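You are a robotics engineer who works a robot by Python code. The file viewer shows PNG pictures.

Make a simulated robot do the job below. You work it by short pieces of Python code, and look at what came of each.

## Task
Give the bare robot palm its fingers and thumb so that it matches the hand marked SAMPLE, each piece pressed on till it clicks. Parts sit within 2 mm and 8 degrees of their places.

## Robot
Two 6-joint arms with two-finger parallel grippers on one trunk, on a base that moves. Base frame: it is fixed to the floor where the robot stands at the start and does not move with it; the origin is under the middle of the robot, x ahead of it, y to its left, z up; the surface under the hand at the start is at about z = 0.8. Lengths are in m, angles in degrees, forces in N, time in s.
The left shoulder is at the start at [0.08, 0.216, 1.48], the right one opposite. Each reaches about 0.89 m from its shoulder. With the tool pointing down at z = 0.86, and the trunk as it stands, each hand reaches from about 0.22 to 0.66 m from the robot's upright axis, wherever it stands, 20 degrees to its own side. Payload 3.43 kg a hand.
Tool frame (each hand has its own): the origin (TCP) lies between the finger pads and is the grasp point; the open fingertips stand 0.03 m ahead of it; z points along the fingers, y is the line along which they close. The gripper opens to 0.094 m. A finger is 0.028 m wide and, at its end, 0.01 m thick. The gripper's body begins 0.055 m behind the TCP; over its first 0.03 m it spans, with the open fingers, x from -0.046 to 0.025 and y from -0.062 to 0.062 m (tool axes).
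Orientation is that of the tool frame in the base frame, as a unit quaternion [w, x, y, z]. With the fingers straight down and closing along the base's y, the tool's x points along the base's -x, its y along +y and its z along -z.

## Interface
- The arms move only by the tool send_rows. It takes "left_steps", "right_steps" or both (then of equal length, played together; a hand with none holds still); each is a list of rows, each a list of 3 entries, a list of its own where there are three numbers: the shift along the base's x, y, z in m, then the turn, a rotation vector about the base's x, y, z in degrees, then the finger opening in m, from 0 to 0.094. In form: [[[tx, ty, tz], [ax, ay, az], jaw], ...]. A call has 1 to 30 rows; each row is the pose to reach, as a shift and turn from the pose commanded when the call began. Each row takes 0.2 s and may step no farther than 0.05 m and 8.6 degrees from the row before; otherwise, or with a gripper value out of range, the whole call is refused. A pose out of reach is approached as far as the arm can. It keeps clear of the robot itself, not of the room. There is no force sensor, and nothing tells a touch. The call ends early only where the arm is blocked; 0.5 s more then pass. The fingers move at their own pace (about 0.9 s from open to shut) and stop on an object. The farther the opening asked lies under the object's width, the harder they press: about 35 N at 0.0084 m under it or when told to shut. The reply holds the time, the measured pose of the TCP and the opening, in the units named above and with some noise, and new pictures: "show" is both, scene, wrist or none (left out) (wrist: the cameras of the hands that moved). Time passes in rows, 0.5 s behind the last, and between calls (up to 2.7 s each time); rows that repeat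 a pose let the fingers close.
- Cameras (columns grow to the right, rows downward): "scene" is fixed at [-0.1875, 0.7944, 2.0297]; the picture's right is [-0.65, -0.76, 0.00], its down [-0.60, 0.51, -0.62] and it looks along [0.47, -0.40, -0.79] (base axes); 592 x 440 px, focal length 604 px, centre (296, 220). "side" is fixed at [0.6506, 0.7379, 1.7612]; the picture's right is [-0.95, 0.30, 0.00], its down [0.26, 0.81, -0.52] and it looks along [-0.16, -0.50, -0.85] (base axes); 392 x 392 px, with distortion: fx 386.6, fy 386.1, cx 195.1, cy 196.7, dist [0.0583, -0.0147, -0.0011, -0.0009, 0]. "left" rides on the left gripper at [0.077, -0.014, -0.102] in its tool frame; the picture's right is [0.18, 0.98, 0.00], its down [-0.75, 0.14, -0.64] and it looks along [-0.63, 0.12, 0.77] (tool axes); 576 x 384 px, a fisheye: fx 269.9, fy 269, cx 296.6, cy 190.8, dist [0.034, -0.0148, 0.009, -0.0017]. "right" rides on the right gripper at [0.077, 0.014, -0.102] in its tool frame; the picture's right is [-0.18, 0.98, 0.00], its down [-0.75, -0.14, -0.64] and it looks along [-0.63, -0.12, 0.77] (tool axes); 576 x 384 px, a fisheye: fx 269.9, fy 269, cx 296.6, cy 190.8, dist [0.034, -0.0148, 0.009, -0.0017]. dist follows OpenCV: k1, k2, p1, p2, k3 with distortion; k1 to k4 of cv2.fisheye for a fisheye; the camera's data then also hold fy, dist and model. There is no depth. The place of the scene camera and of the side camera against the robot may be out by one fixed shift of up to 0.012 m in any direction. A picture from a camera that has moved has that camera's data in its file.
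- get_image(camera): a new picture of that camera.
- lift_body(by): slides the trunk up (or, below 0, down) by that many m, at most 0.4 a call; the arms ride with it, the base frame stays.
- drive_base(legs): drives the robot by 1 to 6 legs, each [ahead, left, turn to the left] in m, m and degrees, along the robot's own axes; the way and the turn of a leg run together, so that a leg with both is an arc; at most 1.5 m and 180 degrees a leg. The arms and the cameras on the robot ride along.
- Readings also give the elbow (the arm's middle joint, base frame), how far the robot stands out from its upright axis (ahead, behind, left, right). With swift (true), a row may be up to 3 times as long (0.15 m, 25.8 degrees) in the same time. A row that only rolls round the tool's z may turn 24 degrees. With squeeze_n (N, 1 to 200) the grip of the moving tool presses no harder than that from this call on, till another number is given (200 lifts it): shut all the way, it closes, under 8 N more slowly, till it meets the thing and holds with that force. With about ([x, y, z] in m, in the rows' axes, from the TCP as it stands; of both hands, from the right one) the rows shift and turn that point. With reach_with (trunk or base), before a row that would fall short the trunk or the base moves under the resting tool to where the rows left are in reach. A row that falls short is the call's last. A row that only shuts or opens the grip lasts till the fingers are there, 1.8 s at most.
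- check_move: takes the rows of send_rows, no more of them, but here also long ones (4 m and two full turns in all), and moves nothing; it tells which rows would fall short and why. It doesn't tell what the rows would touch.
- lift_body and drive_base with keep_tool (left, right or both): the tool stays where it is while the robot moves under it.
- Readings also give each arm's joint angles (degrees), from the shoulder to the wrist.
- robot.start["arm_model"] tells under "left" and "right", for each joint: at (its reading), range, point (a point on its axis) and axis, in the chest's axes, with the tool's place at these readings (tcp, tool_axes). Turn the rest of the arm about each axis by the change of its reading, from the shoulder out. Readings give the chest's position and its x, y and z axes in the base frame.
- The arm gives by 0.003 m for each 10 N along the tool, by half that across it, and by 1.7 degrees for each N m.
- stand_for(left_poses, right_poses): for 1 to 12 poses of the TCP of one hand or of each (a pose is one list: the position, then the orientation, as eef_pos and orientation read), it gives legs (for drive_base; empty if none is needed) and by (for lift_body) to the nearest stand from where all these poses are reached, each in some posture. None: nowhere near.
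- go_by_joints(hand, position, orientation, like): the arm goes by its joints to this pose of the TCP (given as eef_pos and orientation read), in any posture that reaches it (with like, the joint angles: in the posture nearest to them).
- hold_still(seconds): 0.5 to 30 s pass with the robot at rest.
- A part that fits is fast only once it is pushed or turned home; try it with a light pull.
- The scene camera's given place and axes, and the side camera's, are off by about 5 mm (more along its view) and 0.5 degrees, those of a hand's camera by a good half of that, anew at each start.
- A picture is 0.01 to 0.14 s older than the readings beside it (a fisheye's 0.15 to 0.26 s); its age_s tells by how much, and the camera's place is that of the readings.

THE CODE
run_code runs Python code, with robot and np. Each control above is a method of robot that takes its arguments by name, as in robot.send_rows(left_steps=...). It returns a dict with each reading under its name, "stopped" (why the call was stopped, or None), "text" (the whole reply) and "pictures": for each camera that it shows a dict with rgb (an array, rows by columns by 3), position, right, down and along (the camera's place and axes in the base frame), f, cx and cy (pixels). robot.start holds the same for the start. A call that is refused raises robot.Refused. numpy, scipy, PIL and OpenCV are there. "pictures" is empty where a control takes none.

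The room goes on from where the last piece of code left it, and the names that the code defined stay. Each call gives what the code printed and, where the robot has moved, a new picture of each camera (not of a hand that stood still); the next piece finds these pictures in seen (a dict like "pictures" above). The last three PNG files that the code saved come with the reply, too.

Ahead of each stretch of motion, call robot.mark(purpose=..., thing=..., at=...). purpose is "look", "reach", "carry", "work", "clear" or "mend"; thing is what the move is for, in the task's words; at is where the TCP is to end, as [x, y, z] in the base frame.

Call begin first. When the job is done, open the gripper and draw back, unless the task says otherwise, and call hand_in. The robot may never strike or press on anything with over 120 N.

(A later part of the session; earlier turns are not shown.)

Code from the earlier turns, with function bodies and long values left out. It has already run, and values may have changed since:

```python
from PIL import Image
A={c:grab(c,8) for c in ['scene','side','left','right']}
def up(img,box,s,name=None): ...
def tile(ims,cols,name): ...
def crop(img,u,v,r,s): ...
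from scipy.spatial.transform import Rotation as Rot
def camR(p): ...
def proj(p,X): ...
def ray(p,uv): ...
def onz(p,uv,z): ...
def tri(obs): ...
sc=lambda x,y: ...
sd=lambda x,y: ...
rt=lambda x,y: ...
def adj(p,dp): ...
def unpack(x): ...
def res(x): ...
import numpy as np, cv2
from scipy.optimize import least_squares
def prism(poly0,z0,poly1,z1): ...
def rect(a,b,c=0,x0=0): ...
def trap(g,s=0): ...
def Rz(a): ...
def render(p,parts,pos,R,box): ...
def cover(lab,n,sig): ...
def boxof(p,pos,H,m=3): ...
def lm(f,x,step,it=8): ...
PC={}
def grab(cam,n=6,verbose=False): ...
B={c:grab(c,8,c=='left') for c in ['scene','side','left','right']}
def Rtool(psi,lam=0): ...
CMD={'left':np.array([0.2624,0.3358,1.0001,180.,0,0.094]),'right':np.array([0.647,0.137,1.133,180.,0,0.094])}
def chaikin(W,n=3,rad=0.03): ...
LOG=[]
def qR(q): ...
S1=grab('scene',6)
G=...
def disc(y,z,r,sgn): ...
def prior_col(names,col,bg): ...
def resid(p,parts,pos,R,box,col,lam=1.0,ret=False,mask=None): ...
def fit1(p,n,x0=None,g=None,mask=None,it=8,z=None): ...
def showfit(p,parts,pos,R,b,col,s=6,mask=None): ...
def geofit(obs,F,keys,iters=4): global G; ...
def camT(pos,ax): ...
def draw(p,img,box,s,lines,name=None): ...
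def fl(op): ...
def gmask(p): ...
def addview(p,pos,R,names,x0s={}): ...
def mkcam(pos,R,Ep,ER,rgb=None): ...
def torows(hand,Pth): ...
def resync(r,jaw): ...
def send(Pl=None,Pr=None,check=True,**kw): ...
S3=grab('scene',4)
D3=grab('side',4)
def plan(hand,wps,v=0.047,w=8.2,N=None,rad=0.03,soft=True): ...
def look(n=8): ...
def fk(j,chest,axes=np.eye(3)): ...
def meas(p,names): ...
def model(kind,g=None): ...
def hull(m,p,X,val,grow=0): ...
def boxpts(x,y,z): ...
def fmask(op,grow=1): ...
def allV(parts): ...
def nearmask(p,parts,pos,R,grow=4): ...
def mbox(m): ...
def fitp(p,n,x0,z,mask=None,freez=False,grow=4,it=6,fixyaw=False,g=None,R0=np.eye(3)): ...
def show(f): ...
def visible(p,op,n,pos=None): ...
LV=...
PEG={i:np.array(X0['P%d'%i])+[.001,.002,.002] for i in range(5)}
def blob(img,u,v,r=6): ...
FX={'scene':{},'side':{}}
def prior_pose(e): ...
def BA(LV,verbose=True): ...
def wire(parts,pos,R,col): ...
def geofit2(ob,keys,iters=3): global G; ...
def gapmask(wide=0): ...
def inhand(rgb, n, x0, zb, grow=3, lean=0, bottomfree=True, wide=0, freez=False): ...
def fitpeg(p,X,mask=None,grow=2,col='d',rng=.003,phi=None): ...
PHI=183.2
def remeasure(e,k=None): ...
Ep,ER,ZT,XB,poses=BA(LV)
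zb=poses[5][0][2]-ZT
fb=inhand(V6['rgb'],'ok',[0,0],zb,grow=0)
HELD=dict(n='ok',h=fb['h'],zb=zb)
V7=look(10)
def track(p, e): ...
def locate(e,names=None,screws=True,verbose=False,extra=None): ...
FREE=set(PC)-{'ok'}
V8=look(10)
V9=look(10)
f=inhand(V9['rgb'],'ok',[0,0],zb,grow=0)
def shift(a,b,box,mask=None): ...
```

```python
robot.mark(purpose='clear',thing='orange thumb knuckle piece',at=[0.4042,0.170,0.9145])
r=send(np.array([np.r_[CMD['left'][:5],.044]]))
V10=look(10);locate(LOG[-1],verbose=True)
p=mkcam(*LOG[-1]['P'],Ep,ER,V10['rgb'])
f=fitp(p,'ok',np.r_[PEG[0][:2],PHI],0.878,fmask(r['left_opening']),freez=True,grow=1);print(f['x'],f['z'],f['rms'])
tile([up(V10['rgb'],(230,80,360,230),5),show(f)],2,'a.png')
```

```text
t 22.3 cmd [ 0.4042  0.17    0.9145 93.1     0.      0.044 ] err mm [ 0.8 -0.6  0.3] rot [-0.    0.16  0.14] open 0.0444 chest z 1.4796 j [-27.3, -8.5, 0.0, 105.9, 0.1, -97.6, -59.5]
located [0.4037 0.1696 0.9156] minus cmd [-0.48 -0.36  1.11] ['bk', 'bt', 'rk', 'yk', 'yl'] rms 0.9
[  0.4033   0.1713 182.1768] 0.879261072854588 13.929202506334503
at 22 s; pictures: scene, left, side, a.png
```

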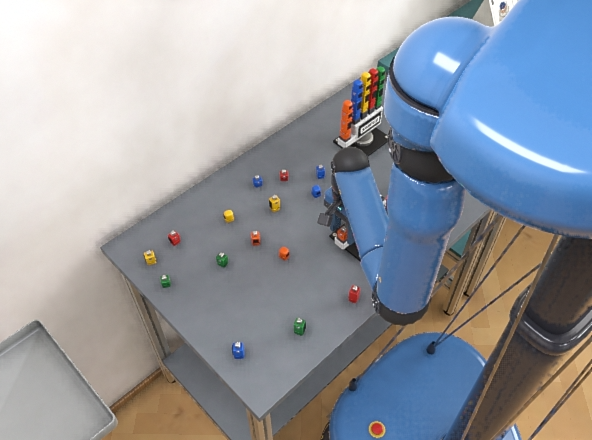

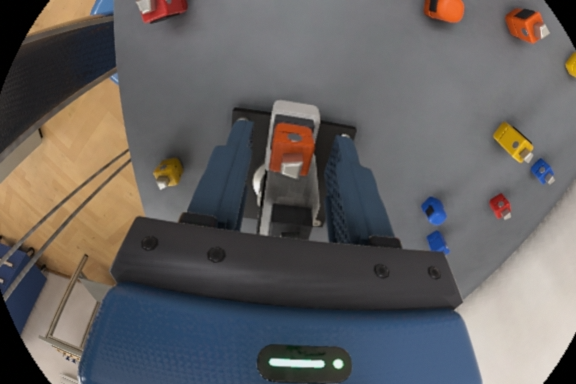

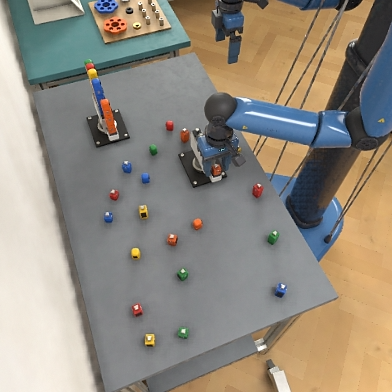

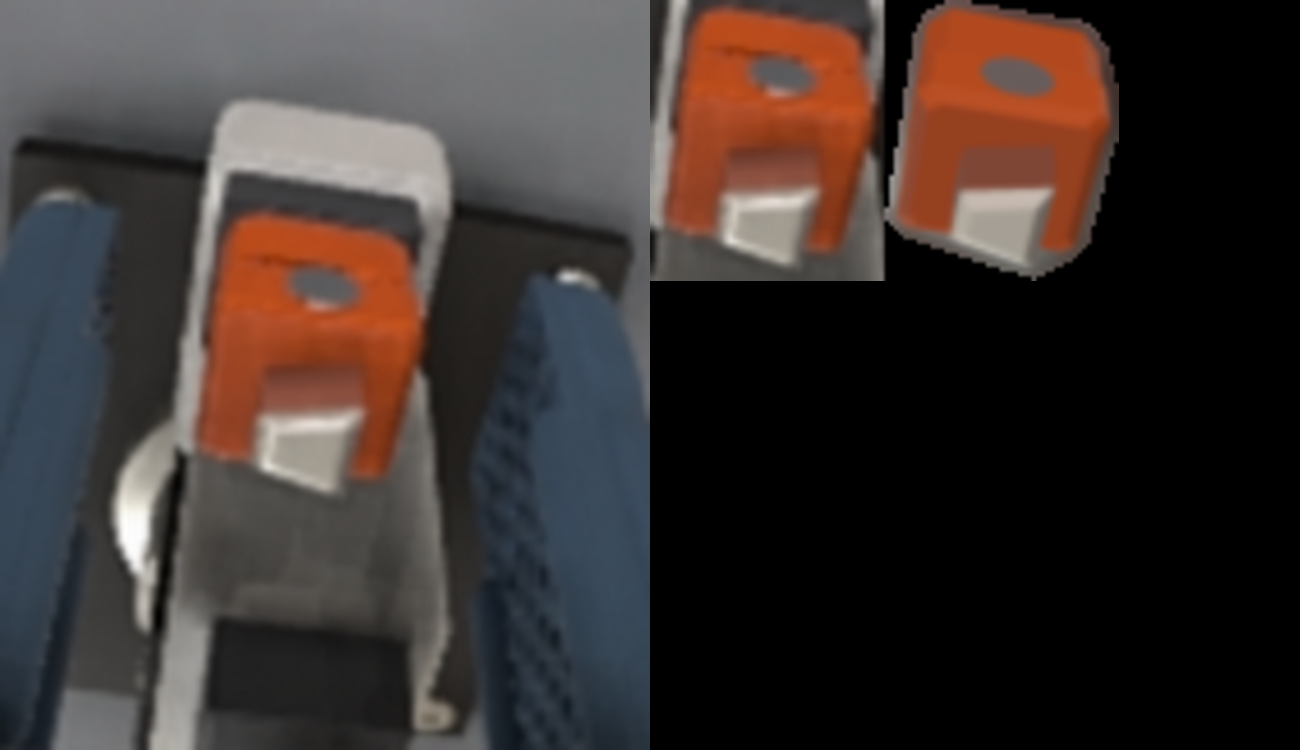

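```python
CMD['left'][:3]+=[-.0005,-.0002,.0010]
SEAT={'ok':0.8779}
# calibrated fixed cameras
def resect(cn):
    ns=list(FX[cn]);Xs=[XB[n]+([0,0,G['hp']-.001] if n[1] in 'klm' else [0,0,-.001] if n[0]!='S' else 0) for n in ns]
    s=least_squares(lambda d:np.r_[d[:3]/.01,d[3:]/.01,((proj(adj(A[cn],d),Xs)-[FX[cn][n] for n in ns])/.4).ravel()],np.zeros(6),loss='soft_l1');return s.x
DF={cn:resect(cn) for cn in FX};print(DF)
def boxl(x,y,z,R,p,col):
    V=boxpts(x,y,z)@R.T+p;E=[(0,1),(2,3),(4,5),(6,7),(0,2),(1,3),(4,6),(5,7),(0,4),(1,5),(2,6),(3,7)]
    return [(V[list(e)],col) for e in E]
ims=[]
for img,cn,k in[(S1,'scene',2),(S3,'scene',3),(D3,'side',3),(A['scene'],'scene',0),(A['side'],'side',0),(B['side'],'side',1)]:
    p,R=poses[k];c=adj(img,DF[cn]);cp=p+R@Ep
    ls=boxl([-.018,.018],[-.018,.018],[-.03,0],R@ER.T,cp,(255,255,0))+boxl([-.046,.025],[-.062,.062],[-.085,-.055],R,p,(255,0,0))
    u,v=proj(c,p+R@[.03,0,-.08])[0].astype(int);ims.append(draw(c,img['rgb'],(u-40,v-40,u+40,v+40),6,ls))
tile(ims,3,'a.png')
Sx=adj(B['scene'],DF['scene']);f=fitp(Sx,'ol',PC['ol'],ZT,grow=2);print(f['x'],PC['ol'])
```

```text
{'scene': array([ 0.0059,  0.0089, -0.0021,  0.0031, -0.0057,  0.0042]), 'side': array([ 0.0013,  0.0082,  0.0058,  0.0038,  0.0009, -0.0047])}
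[  0.4322  -0.0277 211.3803] [  0.4358  -0.0287 205.5173]
at 22 s; pictures: a.png
```

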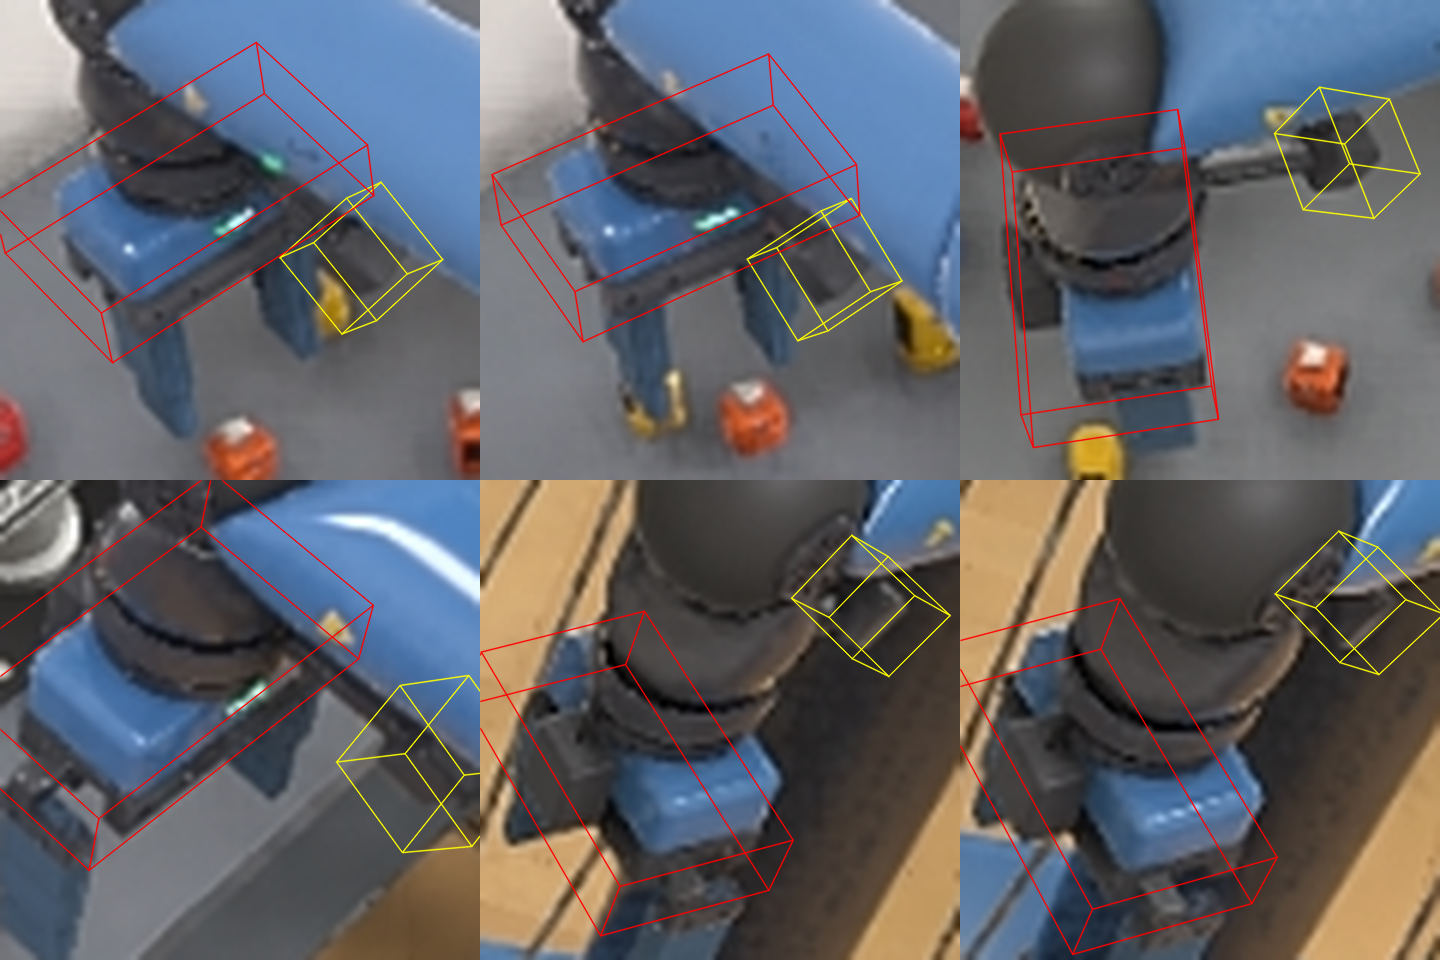

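```python
COLI={'o':0,'b':1,'y':2,'r':3,'g':4}
TOP={i:PEG[i][2]+.0008 for i in range(5)}   # present top of each column (peg top)
TOP[0]=0.8779+G['Hk']+G['hp']
def surf(x,y,z,h=.004):
    g=[np.linspace(a,b,max(2,int(abs(b-a)/h)+2)) for a,b in(x,y,z)];P_=np.stack(np.meshgrid(*g,indexing='ij'),-1)
    m=np.zeros(P_.shape[:3],bool);m[[0,-1]]=1;m[:,[0,-1]]=1;m[:,:,[0,-1]]=1;return P_[m]
BODY=np.vstack([surf((-.046,.025),(-.052,.052),(-.085,-.055),.008),surf((-.014,.014),(-.014,.014),(-.028,0),.007)@ER+Ep])
def grip_pts(op):
    f=np.vstack([surf((-.014,.014),(op/2,op/2+.011),(.003,.03)),surf((-.014,.014),(op/2,op/2+.018),(-.055,.003),.006)])
    return np.vstack([f,f*[1,-1,1],BODY])
def obstacles(skip=(),skipcol=None):
    O={}
    for i in range(5):
        if i==skipcol: continue
        t=TOP[i];full=DONE.get(i,0)==4
        O['col%d'%i]=(np.r_[PEG[i][:2],(t-(0 if full else .01)+.8)/2],PHI,np.array([.0125,.010,(t-(0 if full else .01)-.8)/2]))
        if not full:O['peg%d'%i]=(np.r_[PEG[i][:2],t-.005],PHI,np.array([.005,.0055,.005]))
    O['palm']=(np.r_[(PEG[1][:2]+PEG[4][:2])/2,.853],PHI,np.array([.016,.062,.053]))
    O['sample']=(np.array([.690,-.135,.92]),PHI,np.array([.025,.09,.12]))
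    for n in FREE:
        if n not in skip: h=G['H'+n[1]]+(0 if n[1]=='t' else .01);O[n]=(np.r_[PC[n][:2],.8+h/2],PC[n][2],np.array([.012,.010,h/2]))
    return O
DONE={0:1}
def clearance(Pth,skip=(),skipcol=None,held=None,op=None):
    O=obstacles(skip,skipcol);W=np.vstack([CMD['left'],Pth]);out={}
    for a,b in zip(W[:-1],W[1:]):
        for t in(.25,.5,.75,1):
            q=a+(b-a)*t;pts_=grip_pts(op or max(q[5],.0225));R=Rtool(q[3],q[4]);X=pts_@R.T+q[:3]
            if held is not None: X=np.vstack([X,surf((-.010,.010),(-.011,.011),(0,.03))@Rz(np.radians(q[3])).T+q[:3]+R@held['h']])
            for k,(c,ph,hs) in O.items():
                if np.linalg.norm((c-q[:3])[:2])>.22:continue
                d=np.abs((X-c)@Rz(np.radians(ph)))-hs;dd=(np.linalg.norm(np.maximum(d,0),axis=1)+np.minimum(d.max(1),0)).min()
                out[k]=min(out.get(k,1),dd)
    return {k:round(v*1000,1) for k,v in sorted(out.items(),key=lambda t:t[1])[:4]}
def wp(x,y,z,psi,lam=0,jaw=None): return [x,y,z,psi,lam,CMD['left'][5] if jaw is None else jaw]
def go(wps,minc=4,dry=False,pre=None,post=None,skip=(),skipcol=None,held=None,**kw):
    Pth=plan('left',wps,**kw)
    if pre is not None:Pth=np.vstack([pre,Pth])
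    if post is not None:Pth=np.vstack([Pth,post])
    cl=clearance(Pth,skip,skipcol,held);print('rows',len(Pth),'clearance',cl)
    if dry: print(robot.check_move(left_steps=torows('left',Pth[:30]))['text']);return
    if cl and min(cl.values())<minc: raise RuntimeError('too close')
    return send(Pth)
print(onz(adj(A['side'],DF['side']),[(60+178/6,50+408/6),(60+339/6,50+366/6),(60+395/6,50+510/6),(60+229/6,50+556/6)],.809))
c=CMD['left']
W=[wp(c[0],c[1],.975,93.1),wp(.43,.10,.985,98),wp(.436,-.028,.975,115),wp(.436,-.028,.895,117)]
go(W,dry=True,skip=['ol'])
```

```text
[[ 0.707  -0.1997  0.809 ]
 [ 0.6171 -0.204   0.809 ]
 [ 0.6106 -0.0939  0.809 ]
 [ 0.7001 -0.0894  0.809 ]]
rows 10 clearance {'palm': np.float64(7.7), 'col0': np.float64(9.4), 'col1': np.float64(13.5), 'peg0': np.float64(16.7)}
every row is in reach
at 22 s; pictures: scene, side
```

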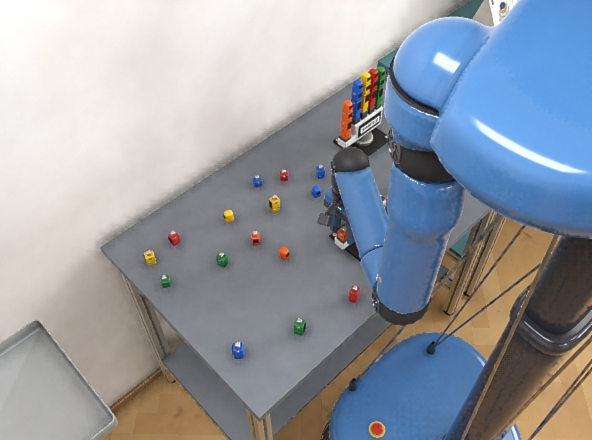

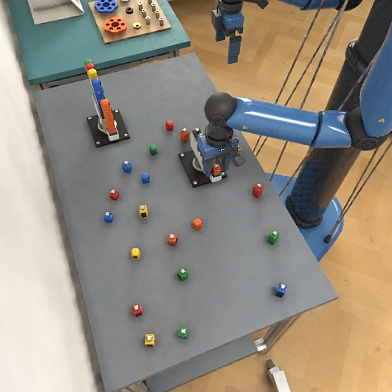

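```python
_ob=obstacles
def obstacles(skip=(),skipcol=None):
    O=_ob(skip,skipcol);O['sample']=(np.array([.657,-.132,.92]),PHI,np.array([.025,.092,.12]));return O
NAME={'o':'orange thumb','b':'blue index finger','y':'yellow middle finger','r':'red ring finger','g':'green little finger'}
KIND={'k':'knuckle piece','l':'long link','m':'middle link','t':'tip'}
def nm_(n): return NAME[n[0]]+' '+KIND[n[1]]
def cmdcam(rgb):
    c=CMD['left'];return mkcam(c[:3],Rtool(c[3],c[4]),Ep,ER,rgb)
def seepiece(n,n_img=8,search=False):
    look(n_img);e=LOG[-1];p=cmdcam(e['img']['rgb']);fm=fmask(e['op']);c=CMD['left']
    if search: f=min([fitp(p,n,PC[n]+[0,0,a],ZT,fm,it=4) for a in(0,90,180,270)],key=lambda f:f['rms'])
    else: f=fitp(p,n,PC[n],ZT,fm)
    print(n,'seen at',f['x'],'map',PC[n],'rms',round(f['rms'],1))
    tile([up(p['rgb'],(215,45,375,185),4),show(f)],2,'a.png');return f
robot.mark(purpose='reach',thing=nm_('ol'),at=[.436,-.028,.895])
r=go(W,skip=['ol'])
f=seepiece('ol',search=True)
```

```text
rows 10 clearance {'palm': np.float64(7.7), 'col0': np.float64(9.4), 'col1': np.float64(13.5), 'peg0': np.float64(16.7)}
t 24.8 cmd [  0.436  -0.028   0.895 117.      0.      0.044] err mm [-0.2  0.3 -1.3] rot [ 0.14  0.45 -0.18] open 0.0444 chest z 1.4796 j [-48.2, 16.0, 0.0, 73.0, 0.2, -89.4, -14.9]
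ol seen at [  0.4355  -0.028  203.676 ] map [  0.4358  -0.0287 205.5173] rms 10.1
at 25 s; pictures: scene, left, side, a.png
```

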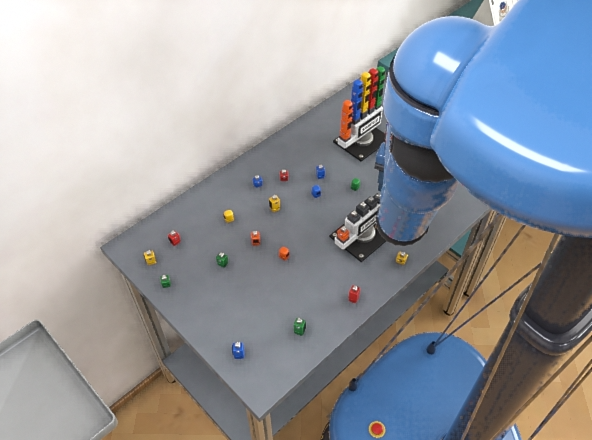

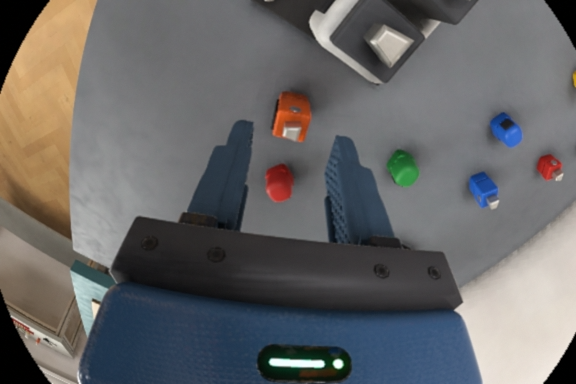

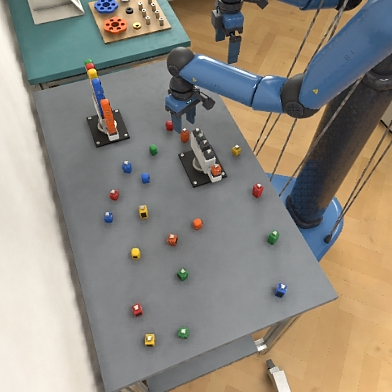

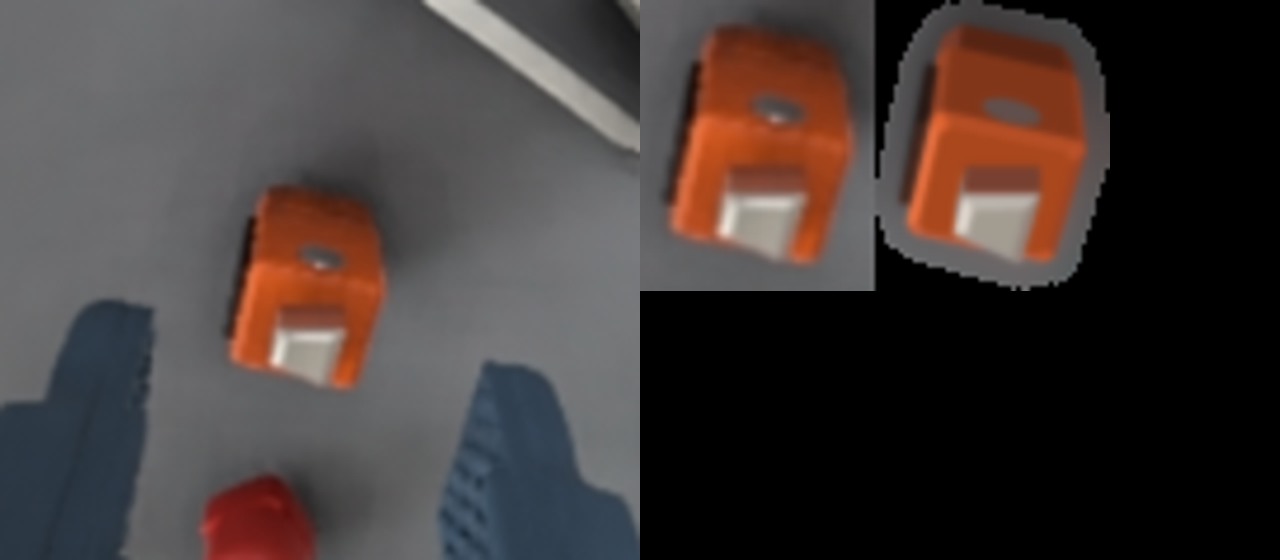

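```python
e=LOG[-1];p=cmdcam(e['img']['rgb']);fm=fmask(e['op']);ims=[];ms={}
for n in['gt','rt','bt','bm','rk']:
    g=min([fitp(p,n,PC[n]+[0,0,a],ZT,fm,it=4) for a in((0,90,180,270) if n[1]=='t' else (0,))],key=lambda f:f['rms']);print(n,g['x'],PC[n],g['rms']);ims.append(show(g));PC[n][2]=g['x'][2];ms[n]=proj(p,g['pos']+[0,0,G['H'+n[1]]])[0]
g=fitpeg(p,PEG[4],fm,grow=4);print(g['top'],PEG[4]);ims.append(show(g));ms['P4']=proj(p,g['top'])[0];ms['ol']=proj(p,f['pos']+[0,0,G['Hl']])[0]
e['ms']=ms;LV.append(e);tile(ims,3,'b.png')
def grasp(n,f,z,flip=False,lam=0,minc=3,dpsi=0):
    c=CMD['left'];psi=f['x'][2]+(90 if flip else -90);psi+=360*np.round((c[3]-psi)/360)+dpsi
    xy=f['x'][:2]+.02*np.sin(np.radians(lam))*np.array([np.cos(np.radians(psi)),np.sin(np.radians(psi))])
    robot.mark(purpose='reach',thing=nm_(n),at=[float(xy[0]),float(xy[1]),z])
    W=[wp(xy[0],xy[1],c[2]-(c[2]-z)*.35,psi,lam),wp(xy[0],xy[1],z,psi,lam)]
    r=go(W,minc=minc,skip=[n],post=[np.r_[W[-1][:5],0]],v=.025,soft=False)
    look(10);return r
r=grasp('ol',f,.849)
up(LOG[-1]['img']['rgb'],(220,80,370,230),6,'a.png')
```

```text
gt [  0.5472  -0.0106 288.8829] [  0.5436  -0.0109 288.3012] 8.527515225779354
rt [  0.4694  -0.0905 310.9634] [  0.4676  -0.0896 320.4219] 9.734251997502883
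bt [  0.5977   0.0882 170.1928] [  0.5934   0.0861 171.    ] 10.108701971923516
bm [  0.637    0.0334 331.6997] [  0.6357   0.0327 332.8414] 7.307668066755899
rk [  0.6947   0.1157 234.726 ] [  0.6924   0.1145 234.2168] 7.113131350191123
[0.4179 0.0443 0.9203] [0.4169 0.0426 0.9203]
rows 5 clearance {'peg3': np.float64(18.8), 'col3': np.float64(21.4), 'palm': np.float64(24.8), 'peg4': np.float64(25.6)}
t 26.5 cmd [  0.4355  -0.028    0.849  113.676    0.       0.    ] err mm [-0.1 -1.  -0.3] rot [ 0.13  0.19 -0.1 ] open 0.0227 chest z 1.4796 j [-48.2, 17.9, 0.0, 61.9, 0.2, -80.0, -18.1]
at 27 s; pictures: scene, left, side, b.png, a.png
```

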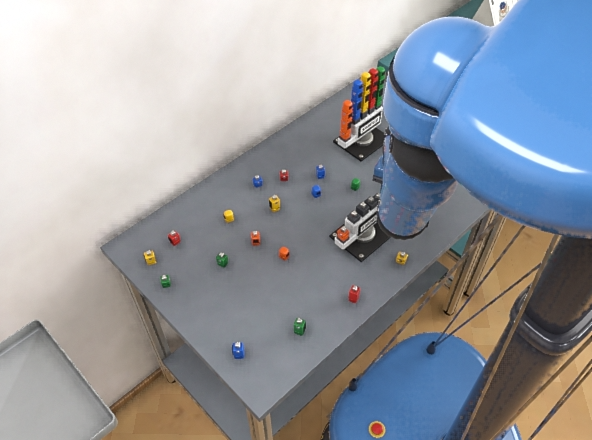

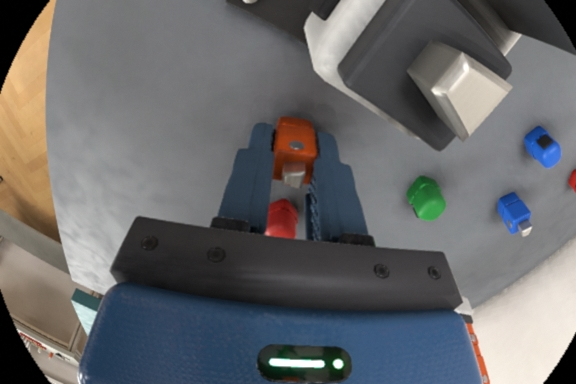

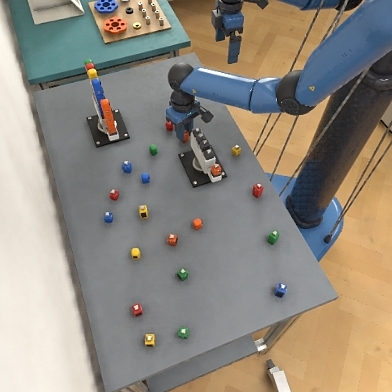

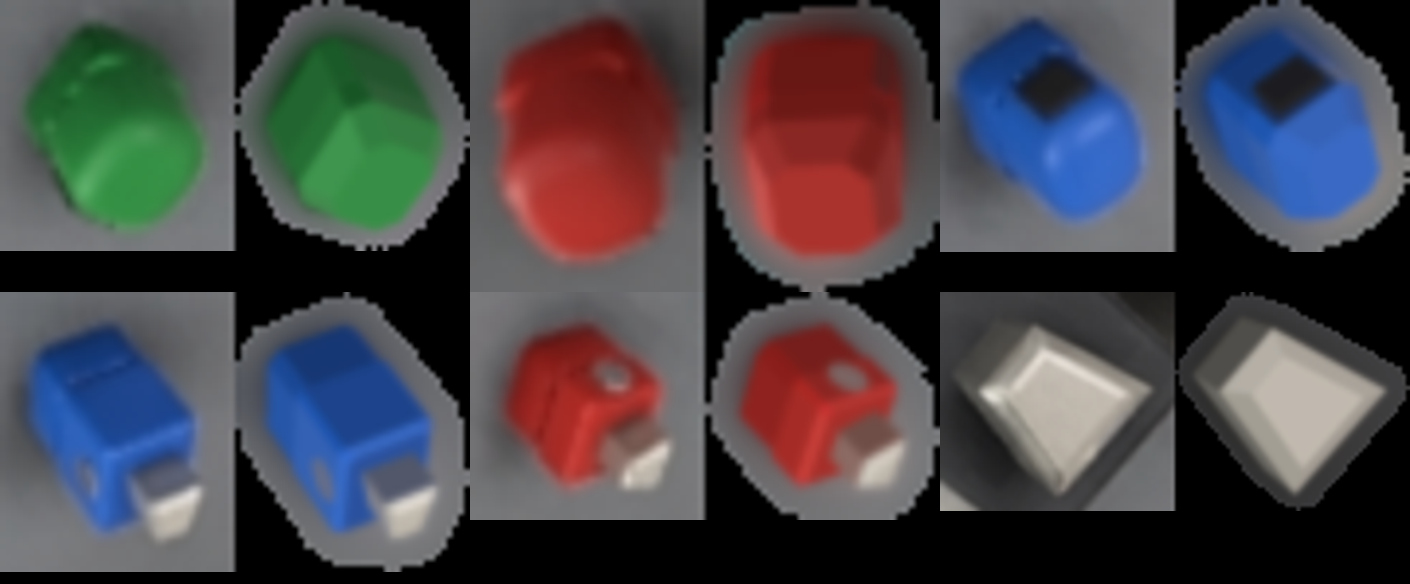

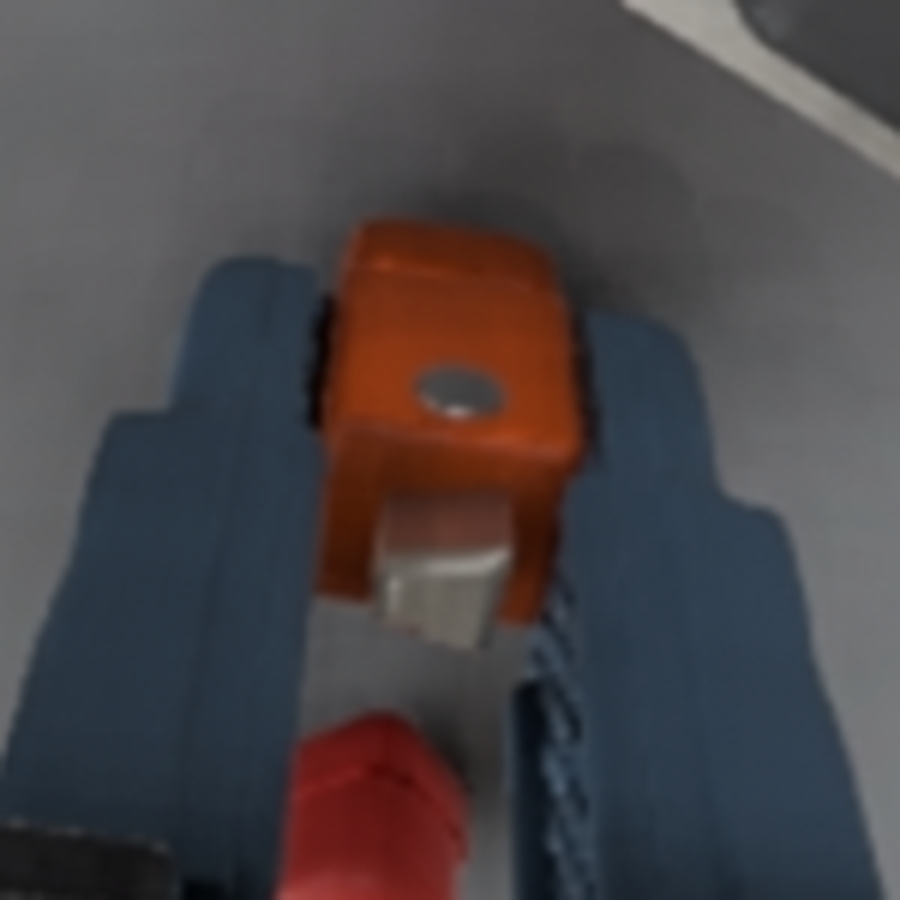

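```python
e=LOG[-1];p=cmdcam(e['img']['rgb']);fm=fmask(e['op']);ms={}
g=fitpeg(p,PEG[4]+[.001,.0015,0],fm,grow=5);print(g['top']);ms['P4']=proj(p,g['top'])[0]
for n in['bm']:
    q=fitp(p,n,PC[n],ZT,fm,it=4);ms[n]=proj(p,q['pos']+[0,0,G['H'+n[1]]])[0]
e['ms']=ms;LV.append(e)
for n in('gt','bt','rt'): LV[-2]['ms'].pop(n,None)
def hold(n,flip=False,lam=0,dz=-.0003):
    c=CMD['left'];zb=c[2]+dz-ZT;rgb=LOG[-1]['img']['rgb'];wide=0 if n[1]=='k' else 1
    cam=mkcam(np.zeros(3),Rtool(180,lam),Ep,ER,rgb);x0=[.02*np.sin(np.radians(lam)),0,90. if flip else 270.]
    f=fitp(cam,n,x0,-zb,gapmask(wide),grow=3,fixyaw=True);f2=fitp(cam,n,f['x'],-zb,gapmask(wide),grow=3,fixyaw=True,freez=True)
    f3=fitp(cam,n,f['x'],-zb,gapmask(wide),grow=0,fixyaw=True)
    global HELD
    HELD=dict(n=n,h=Rtool(180,lam).T@f['pos'],zb=zb,flip=flip,lam=lam,x=f['x'],x0=f3['x'],rgb=rgb)
    print('in hand',f['pos']*1000,'free z',f2['pos']*1000,'inner',f3['pos']*1000,'rms',round(f['rms'],1));FREE.discard(n)
    return f
f=hold('ol');tile([show(f),show(g)],2,'a.png')
COLXY={i:PEG[i][:2].copy() for i in range(5)};COLXY[0]=np.array([.4037,.1704])
def over(n,gap,H=None):
    H=H or HELD;i=COLI[n[0]];psi=PHI+(90 if H['flip'] else -90);R=Rtool(psi,H['lam'])
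    t=np.r_[COLXY[i],TOP[i]+gap]-R@H['h'];return wp(*t,psi,H['lam'],0)
T=over('ol',.020);print(T);c=CMD['left']
W=[wp(c[0]+.01,c[1],.93,112),wp(.475,.06,.985,102),wp(.46,.165,.985,94),T]
robot.mark(purpose='carry',thing=nm_('ol'),at=[float(x) for x in T[:3]])
r=go(W,held=HELD,rad=.04)
def target(n,hide=True):
    look(10);e=LOG[-1];H=HELD;c=CMD['left'];i=COLI[n[0]];rgb=e['img']['rgb'];p=cmdcam(rgb);R=Rtool(c[3],c[4]);wide=0 if n[1]=='k' else 1
    cam=mkcam(np.zeros(3),Rtool(180,H['lam']),Ep,ER,rgb)
    f=fitp(cam,n,H['x0'],-H['zb'],gapmask(wide),grow=0,fixyaw=True);print('slip in hand mm',np.round((f['x']-H['x0'])[:2]*1000,2))
    sock=c[:3]+R@H['h'];m=gapmask(wide);Rh=Rz(np.radians(c[3]+(-90 if H['flip'] else 90)))
    hull(m,p,allV(model(n[1]))@Rh.T+sock,0,2)
    ims=[];out={}
    if n[1]!='k':
        below=n[0]+'klmt'['klmt'.index(n[1])-1];z=TOP[i]-G['hp']-G['H'+below[1]]
        q=fitp(p,below,np.r_[COLXY[i],PHI],z,m,grow=0,fixyaw=True);ims.append(show(q));out['body']=np.round((q['x'][:2]-sock[:2])*1000,2)
    pm=nearmask(p,[t for t in model('d') if t[0]=='pgc'],np.r_[COLXY[i],TOP[i]-G['hp']-G['Hd']],Rz(np.radians(PHI)),0)
    if (pm*m).sum()>.2*pm.sum():
        q=fitpeg(p,np.r_[COLXY[i],TOP[i]],m,col='d' if n[1]=='k' else n[0],rng=.002);ims.append(show(q));out['peg']=np.round((q['top'][:2]-sock[:2])*1000,2)
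    pos,R_=locate(e,verbose=True)
    out['map']=np.round((COLXY[i]-(pos+R_@H['h'])[:2])*1000,2);print('needed shift mm',out)
    im=draw(p,rgb,(255,70,335,200),6,[(V[fc+[fc[0]]]@Rz(np.radians(PHI)).T+np.r_[sock[:2],TOP[i]-G['hp']-G['Hd']],(0,255,0)) for nm,V,Fc in model('d') if nm in('pgc','body') for fc in Fc[-1:]])
    o=Image.new('RGB',(1430,780));o.paste(up(rgb,(255,70,335,200),6),(0,0));o.paste(im,(480,0))
    for k,t in enumerate(ims):o.paste(t,(960,k*310))
    o.save('b.png');return out
out=target('ol')
```

```text
[0.4184 0.0438 0.9203]
in hand [ -0.1112   1.1353 -48.6907] free z [ -1.3396   0.9213 -46.7853] inner [ -0.0936   1.1483 -48.6907] rms 10.2
[np.float64(0.4025727039376287), np.float64(0.1702256000116109), np.float64(0.9774907020618822), 93.19999999999999, 0, 0]
rows 10 clearance {'palm': np.float64(14.1), 'peg4': np.float64(19.5), 'col4': np.float64(19.6), 'peg0': np.float64(20.0)}
t 28.9 cmd [ 0.4026  0.1702  0.9775 93.2     0.      0.    ] err mm [ 0.5  0.1 -0.2] rot [0.07 0.25 0.2 ] open 0.0227 chest z 1.4796 j [-27.3, -7.4, 0.0, 116.1, 0.1, -109.1, -59.2]
slip in hand mm [ 0.05 -0.  ]
located [0.4037 0.1695 0.9772] minus cmd [ 1.12 -0.74 -0.31] ['bk', 'bm', 'bt', 'rk', 'yk', 'yl', 'om', 'S0', 'S1'] rms 1.08
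needed shift mm {'body': array([-0.66,  0.8 ]), 'peg': array([-0.85,  0.6 ]), 'map': array([-0.87,  0.7 ])}
at 29 s; pictures: scene, left, side, a.png, b.png
```

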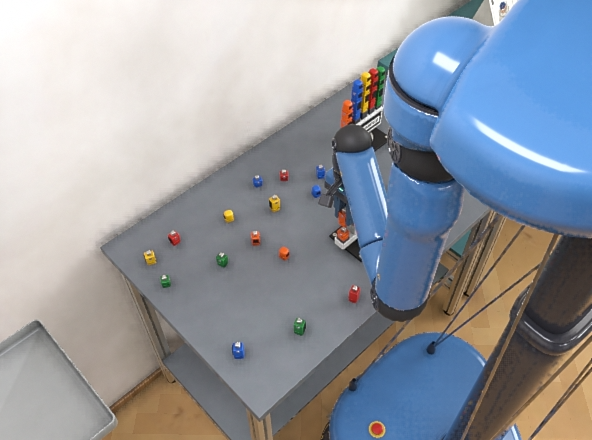

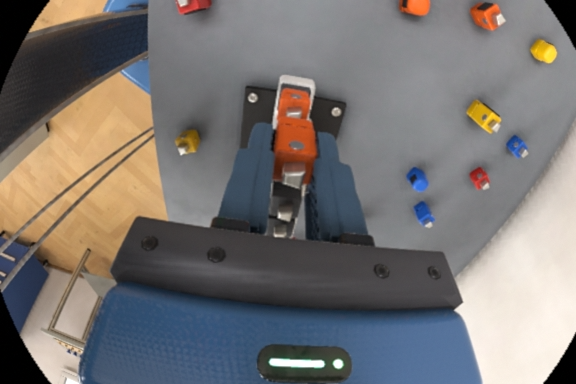

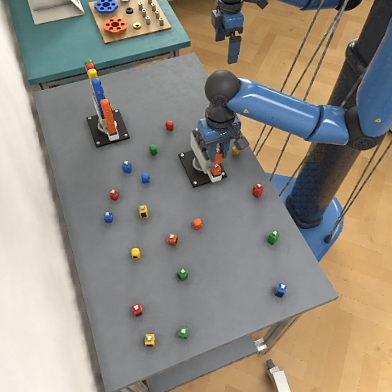

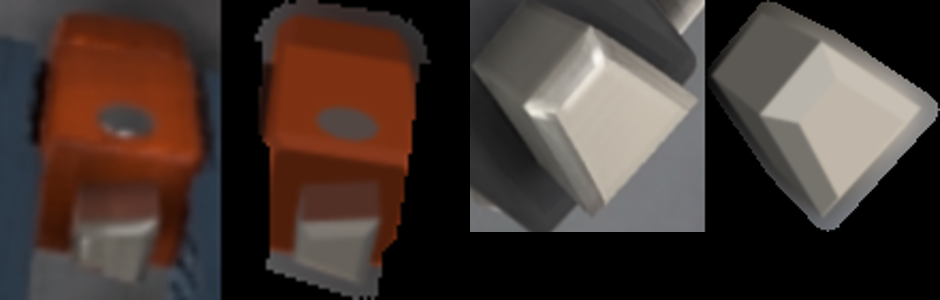

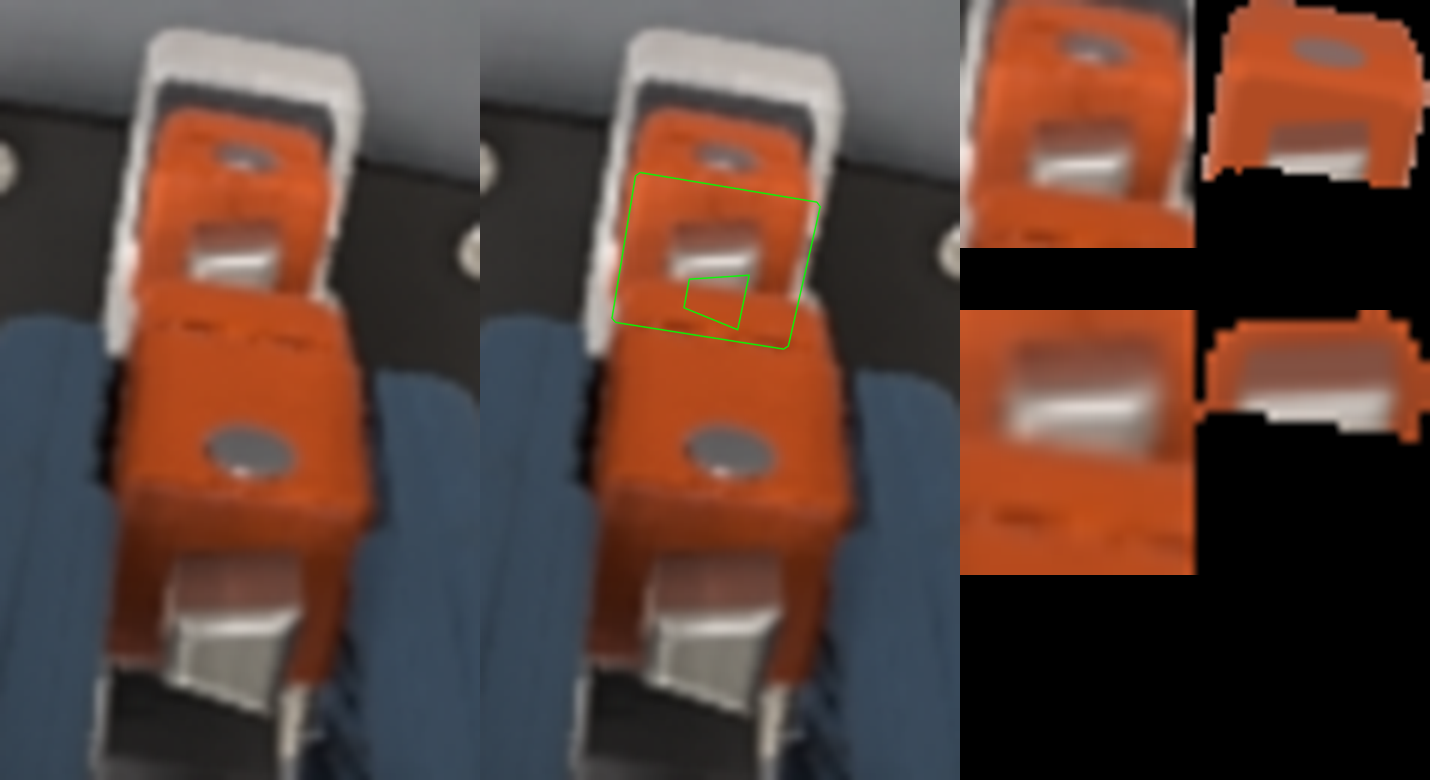

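```python
def press(n,d,depth=.0068):
    H=HELD;c=CMD['left'].copy();i=COLI[n[0]];e=LOG[-1];off=e['P'][0][2]-c[2];R=Rtool(c[3],c[4])
    zs=TOP[i]-G['hp']-(R@H['h'])[2]-off;H['zs']=zs;H['off']=off
    x,y=c[0]+d[0]/1000,c[1]+d[1]/1000;H['xy']=(x,y)
    lat=-np.array([np.cos(np.radians(c[3])),np.sin(np.radians(c[3]))])*.5*np.sin(np.radians(c[4]))*np.cos(np.radians(c[4]))
    H['lat']=lat
    zz=[z for z in(zs+.022,) if z<c[2]-.004]+[zs+.013,zs+.008,zs+.002]
    rows=[wp(x,y,z,c[3],c[4],0) for z in zz if z<c[2]-.0005]+[wp(*(np.array([x,y])+lat*dd),zs-dd,c[3],c[4],0) for dd in(.0035,depth)]
    print('clearance',clearance(np.array(rows),skipcol=i))
    robot.mark(purpose='work',thing=nm_(n),at=[float(x),float(y),float(zs)])
    r=send(np.array(rows));look(10);pos,R=locate(LOG[-1],verbose=True);H['press']=LOG[-1]
    cam=mkcam(np.zeros(3),Rtool(180,H['lam']),Ep,ER,LOG[-1]['img']['rgb'])
    f=fitp(cam,n,H['x0'],-H['zb'],gapmask(0 if n[1]=='k' else 1),grow=0,fixyaw=True)
    s=pos+R@H['h'];H['seat']=s;print('slip in hand',np.round((f['x']-H['x0'])[:2]*1000,2),'underside at',s,'expected z',round(TOP[i]-G['hp'],4),'force ~',round((pos[2]-off-CMD['left'][2])/.0003,1))
    return r
def pull(n,up_=.0023):
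    H=HELD;c=CMD['left'];z=H['press']['P'][0][2]-H['off']+up_
    robot.mark(purpose='work',thing=nm_(n),at=[float(H['xy'][0]),float(H['xy'][1]),float(z)])
    r=send(np.array([wp(*H['xy'],z-up_,c[3],c[4],0),wp(*(np.array(H['xy'])-H['lat']*up_),z,c[3],c[4],0)]));look(10);pos,R=locate(LOG[-1],verbose=True)
    a=H['press']['img']['rgb'];b=LOG[-1]['img']['rgb']
    print('hand rose mm',round((pos[2]-H['press']['P'][0][2])*1000,2),'of',up_*1000,' picture shift below/held',np.round(shift(a,b,(270,92,322,118)),2),np.round(shift(a,b,(279,135,306,180)),2))
    tile([up(a,(250,80,340,210),6),up(b,(250,80,340,210),6)],2,'a.png');return r
r=press('ol',(-.8,.9))
up(LOG[-1]['img']['rgb'],(250,80,340,210),6,'a.png')
```

```text
clearance {'palm': np.float64(10.4), 'col1': np.float64(17.1), 'peg1': np.float64(21.6), 'col2': np.float64(46.2)}
t 30.4 cmd [ 0.4018  0.1711  0.9409 93.2     0.      0.    ] err mm [ 1.2 -1.   6.8] rot [ 0.01 -0.32  0.2 ] open 0.0227 chest z 1.4806 j [-27.3, -8.3, 0.0, 111.5, 0.0, -103.1, -59.3]
located [0.4024 0.1702 0.9483] minus cmd [ 0.63 -0.96  7.44] ['bk', 'bm', 'bt', 'rk', 'yk', 'yl', 'om', 'S0', 'S1'] rms 1.04
slip in hand [ 0.08 -0.02] underside at [0.4037 0.1703 0.8996] expected z 0.8987 force ~ 25.8
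at 30 s; pictures: scene, left, side, a.png
```

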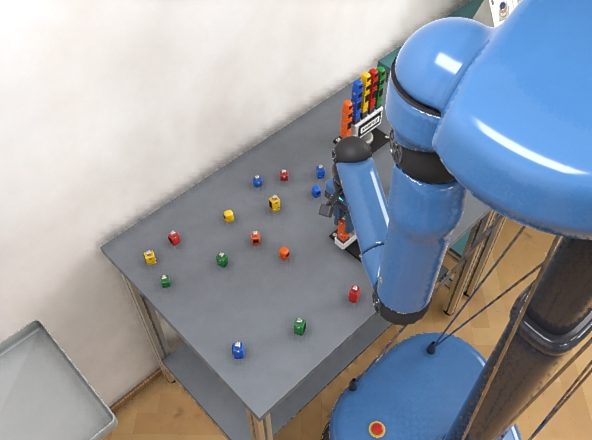

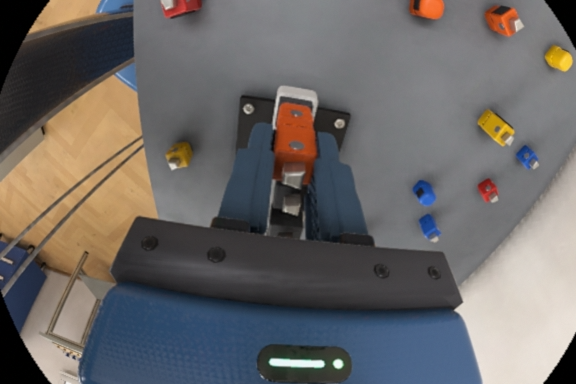

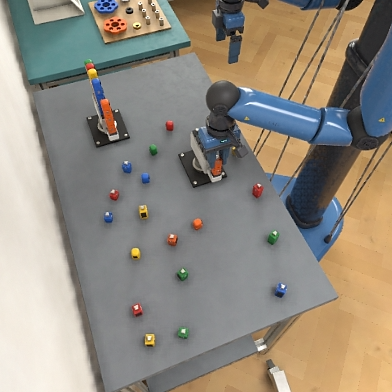

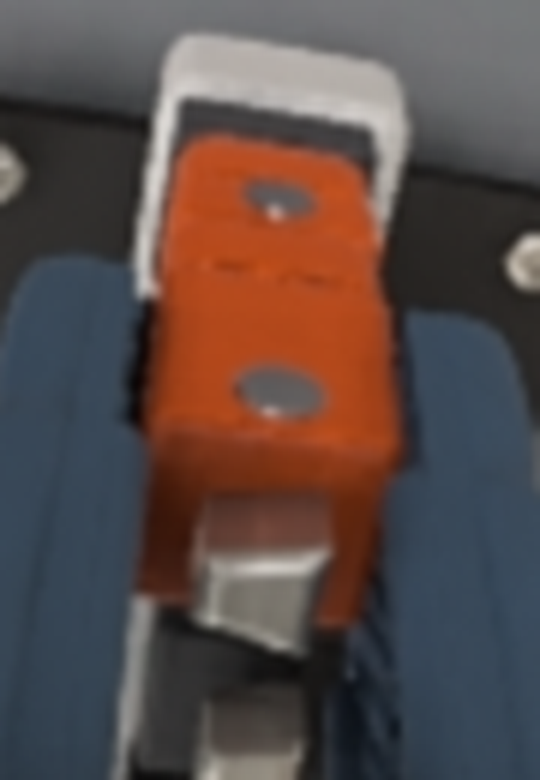

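```python
r=pull('ol')
```

```text
t 30.9 cmd [ 0.4018  0.1711  0.9509 93.2     0.      0.    ] err mm [ 1.6 -0.9 -3.2] rot [-0.08  0.08  0.2 ] open 0.0227 chest z 1.4795 j [-27.2, -8.5, 0.0, 112.0, 0.2, -103.5, -59.4]
located [0.4029 0.1703 0.9487] minus cmd [ 1.09 -0.83 -2.2 ] ['bk', 'bm', 'bt', 'rk', 'yk', 'yl', 'om', 'S0', 'S1'] rms 1.15
hand rose mm 0.4 of 2.3  picture shift below/held [ 0.07 -0.05] [0.01 0.01]
at 31 s; pictures: scene, side, a.png
```

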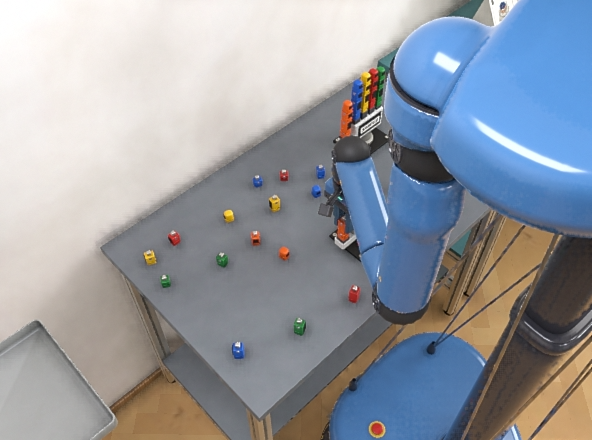

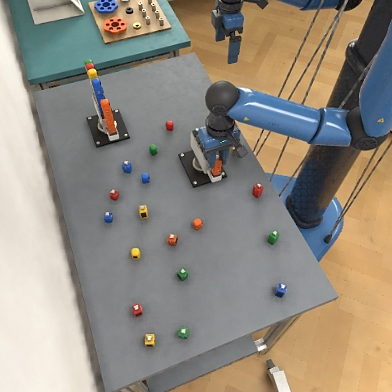

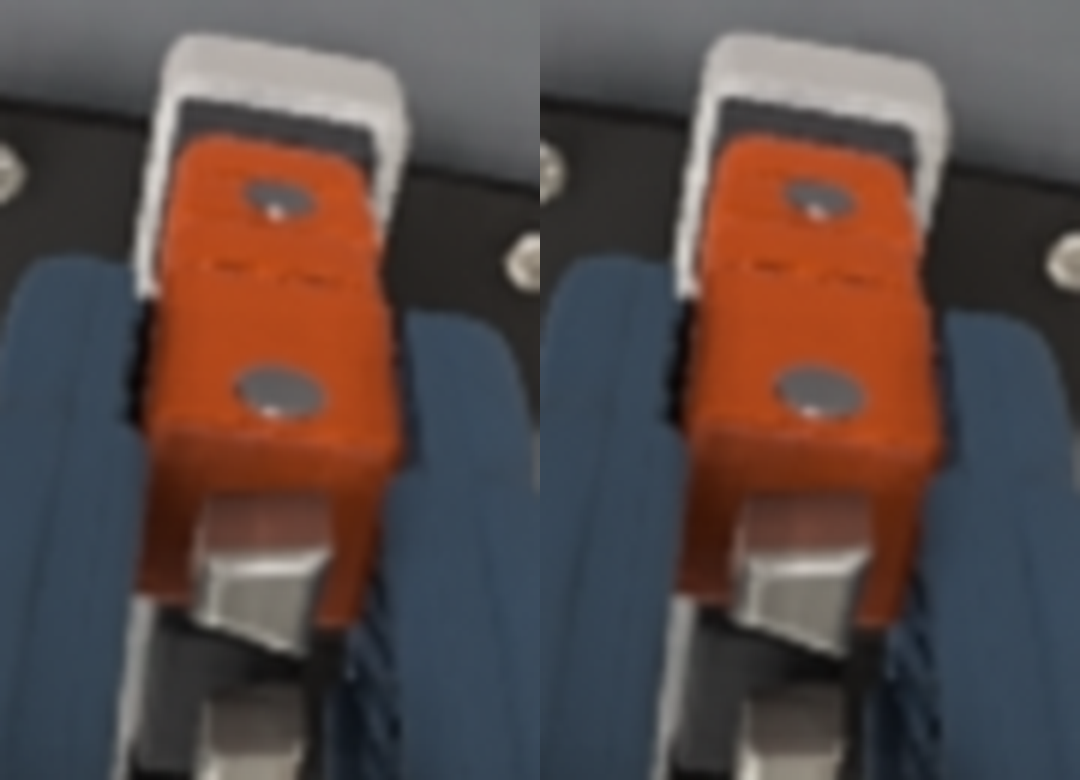

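```python
def logr(r):
    LOG.append(dict(cmd=CMD['left'].copy(),pos=np.array(r['left_eef_pos']),R=qR(r['left_orientation']),t=r['time'],op=r['left_opening'],j=r['left_joint angles'],chest=r['chest position']))
def pullcheck(up_):
    H=HELD;look(10);pos,R=locate(LOG[-1],verbose=True)
    a=H['press']['img']['rgb'];b=LOG[-1]['img']['rgb']
    print('hand rose mm',round((pos[2]-H['press']['P'][0][2])*1000,2),'of',up_*1000,' picture shift below/held',np.round(shift(a,b,(270,92,322,118)),2),np.round(shift(a,b,(279,135,306,180)),2))
    tile([up(a,(250,80,340,210),6),up(b,(250,80,340,210),6)],2,'a.png')
def pull(n,up_=.0025):
    H=HELD;c=CMD['left'];z=H['press']['P'][0][2]-H['off']+up_
    robot.mark(purpose='work',thing=nm_(n),at=[float(H['xy'][0]),float(H['xy'][1]),float(z)])
    q=wp(*(np.array(H['xy'])-H['lat']*up_),z,c[3],c[4],0)
    r=send(np.array([wp(*H['xy'],z-up_,c[3],c[4],0),q,q,q]));pullcheck(up_);return r
r=robot.hold_still(seconds=.5);logr(r);print(r['time'],r['left_eef_pos']);pullcheck(.0023)
```

```text
31.4 [0.4033, 0.1703, 0.9478]
located [0.4029 0.1705 0.9487] minus cmd [ 1.12 -0.65 -2.23] ['bk', 'bm', 'bt', 'rk', 'yk', 'yl', 'om', 'S0', 'S1'] rms 0.96
hand rose mm 0.37 of 2.3  picture shift below/held [ 0.06 -0.05] [0.01 0.  ]
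at 31 s; pictures: scene, side, a.png
```

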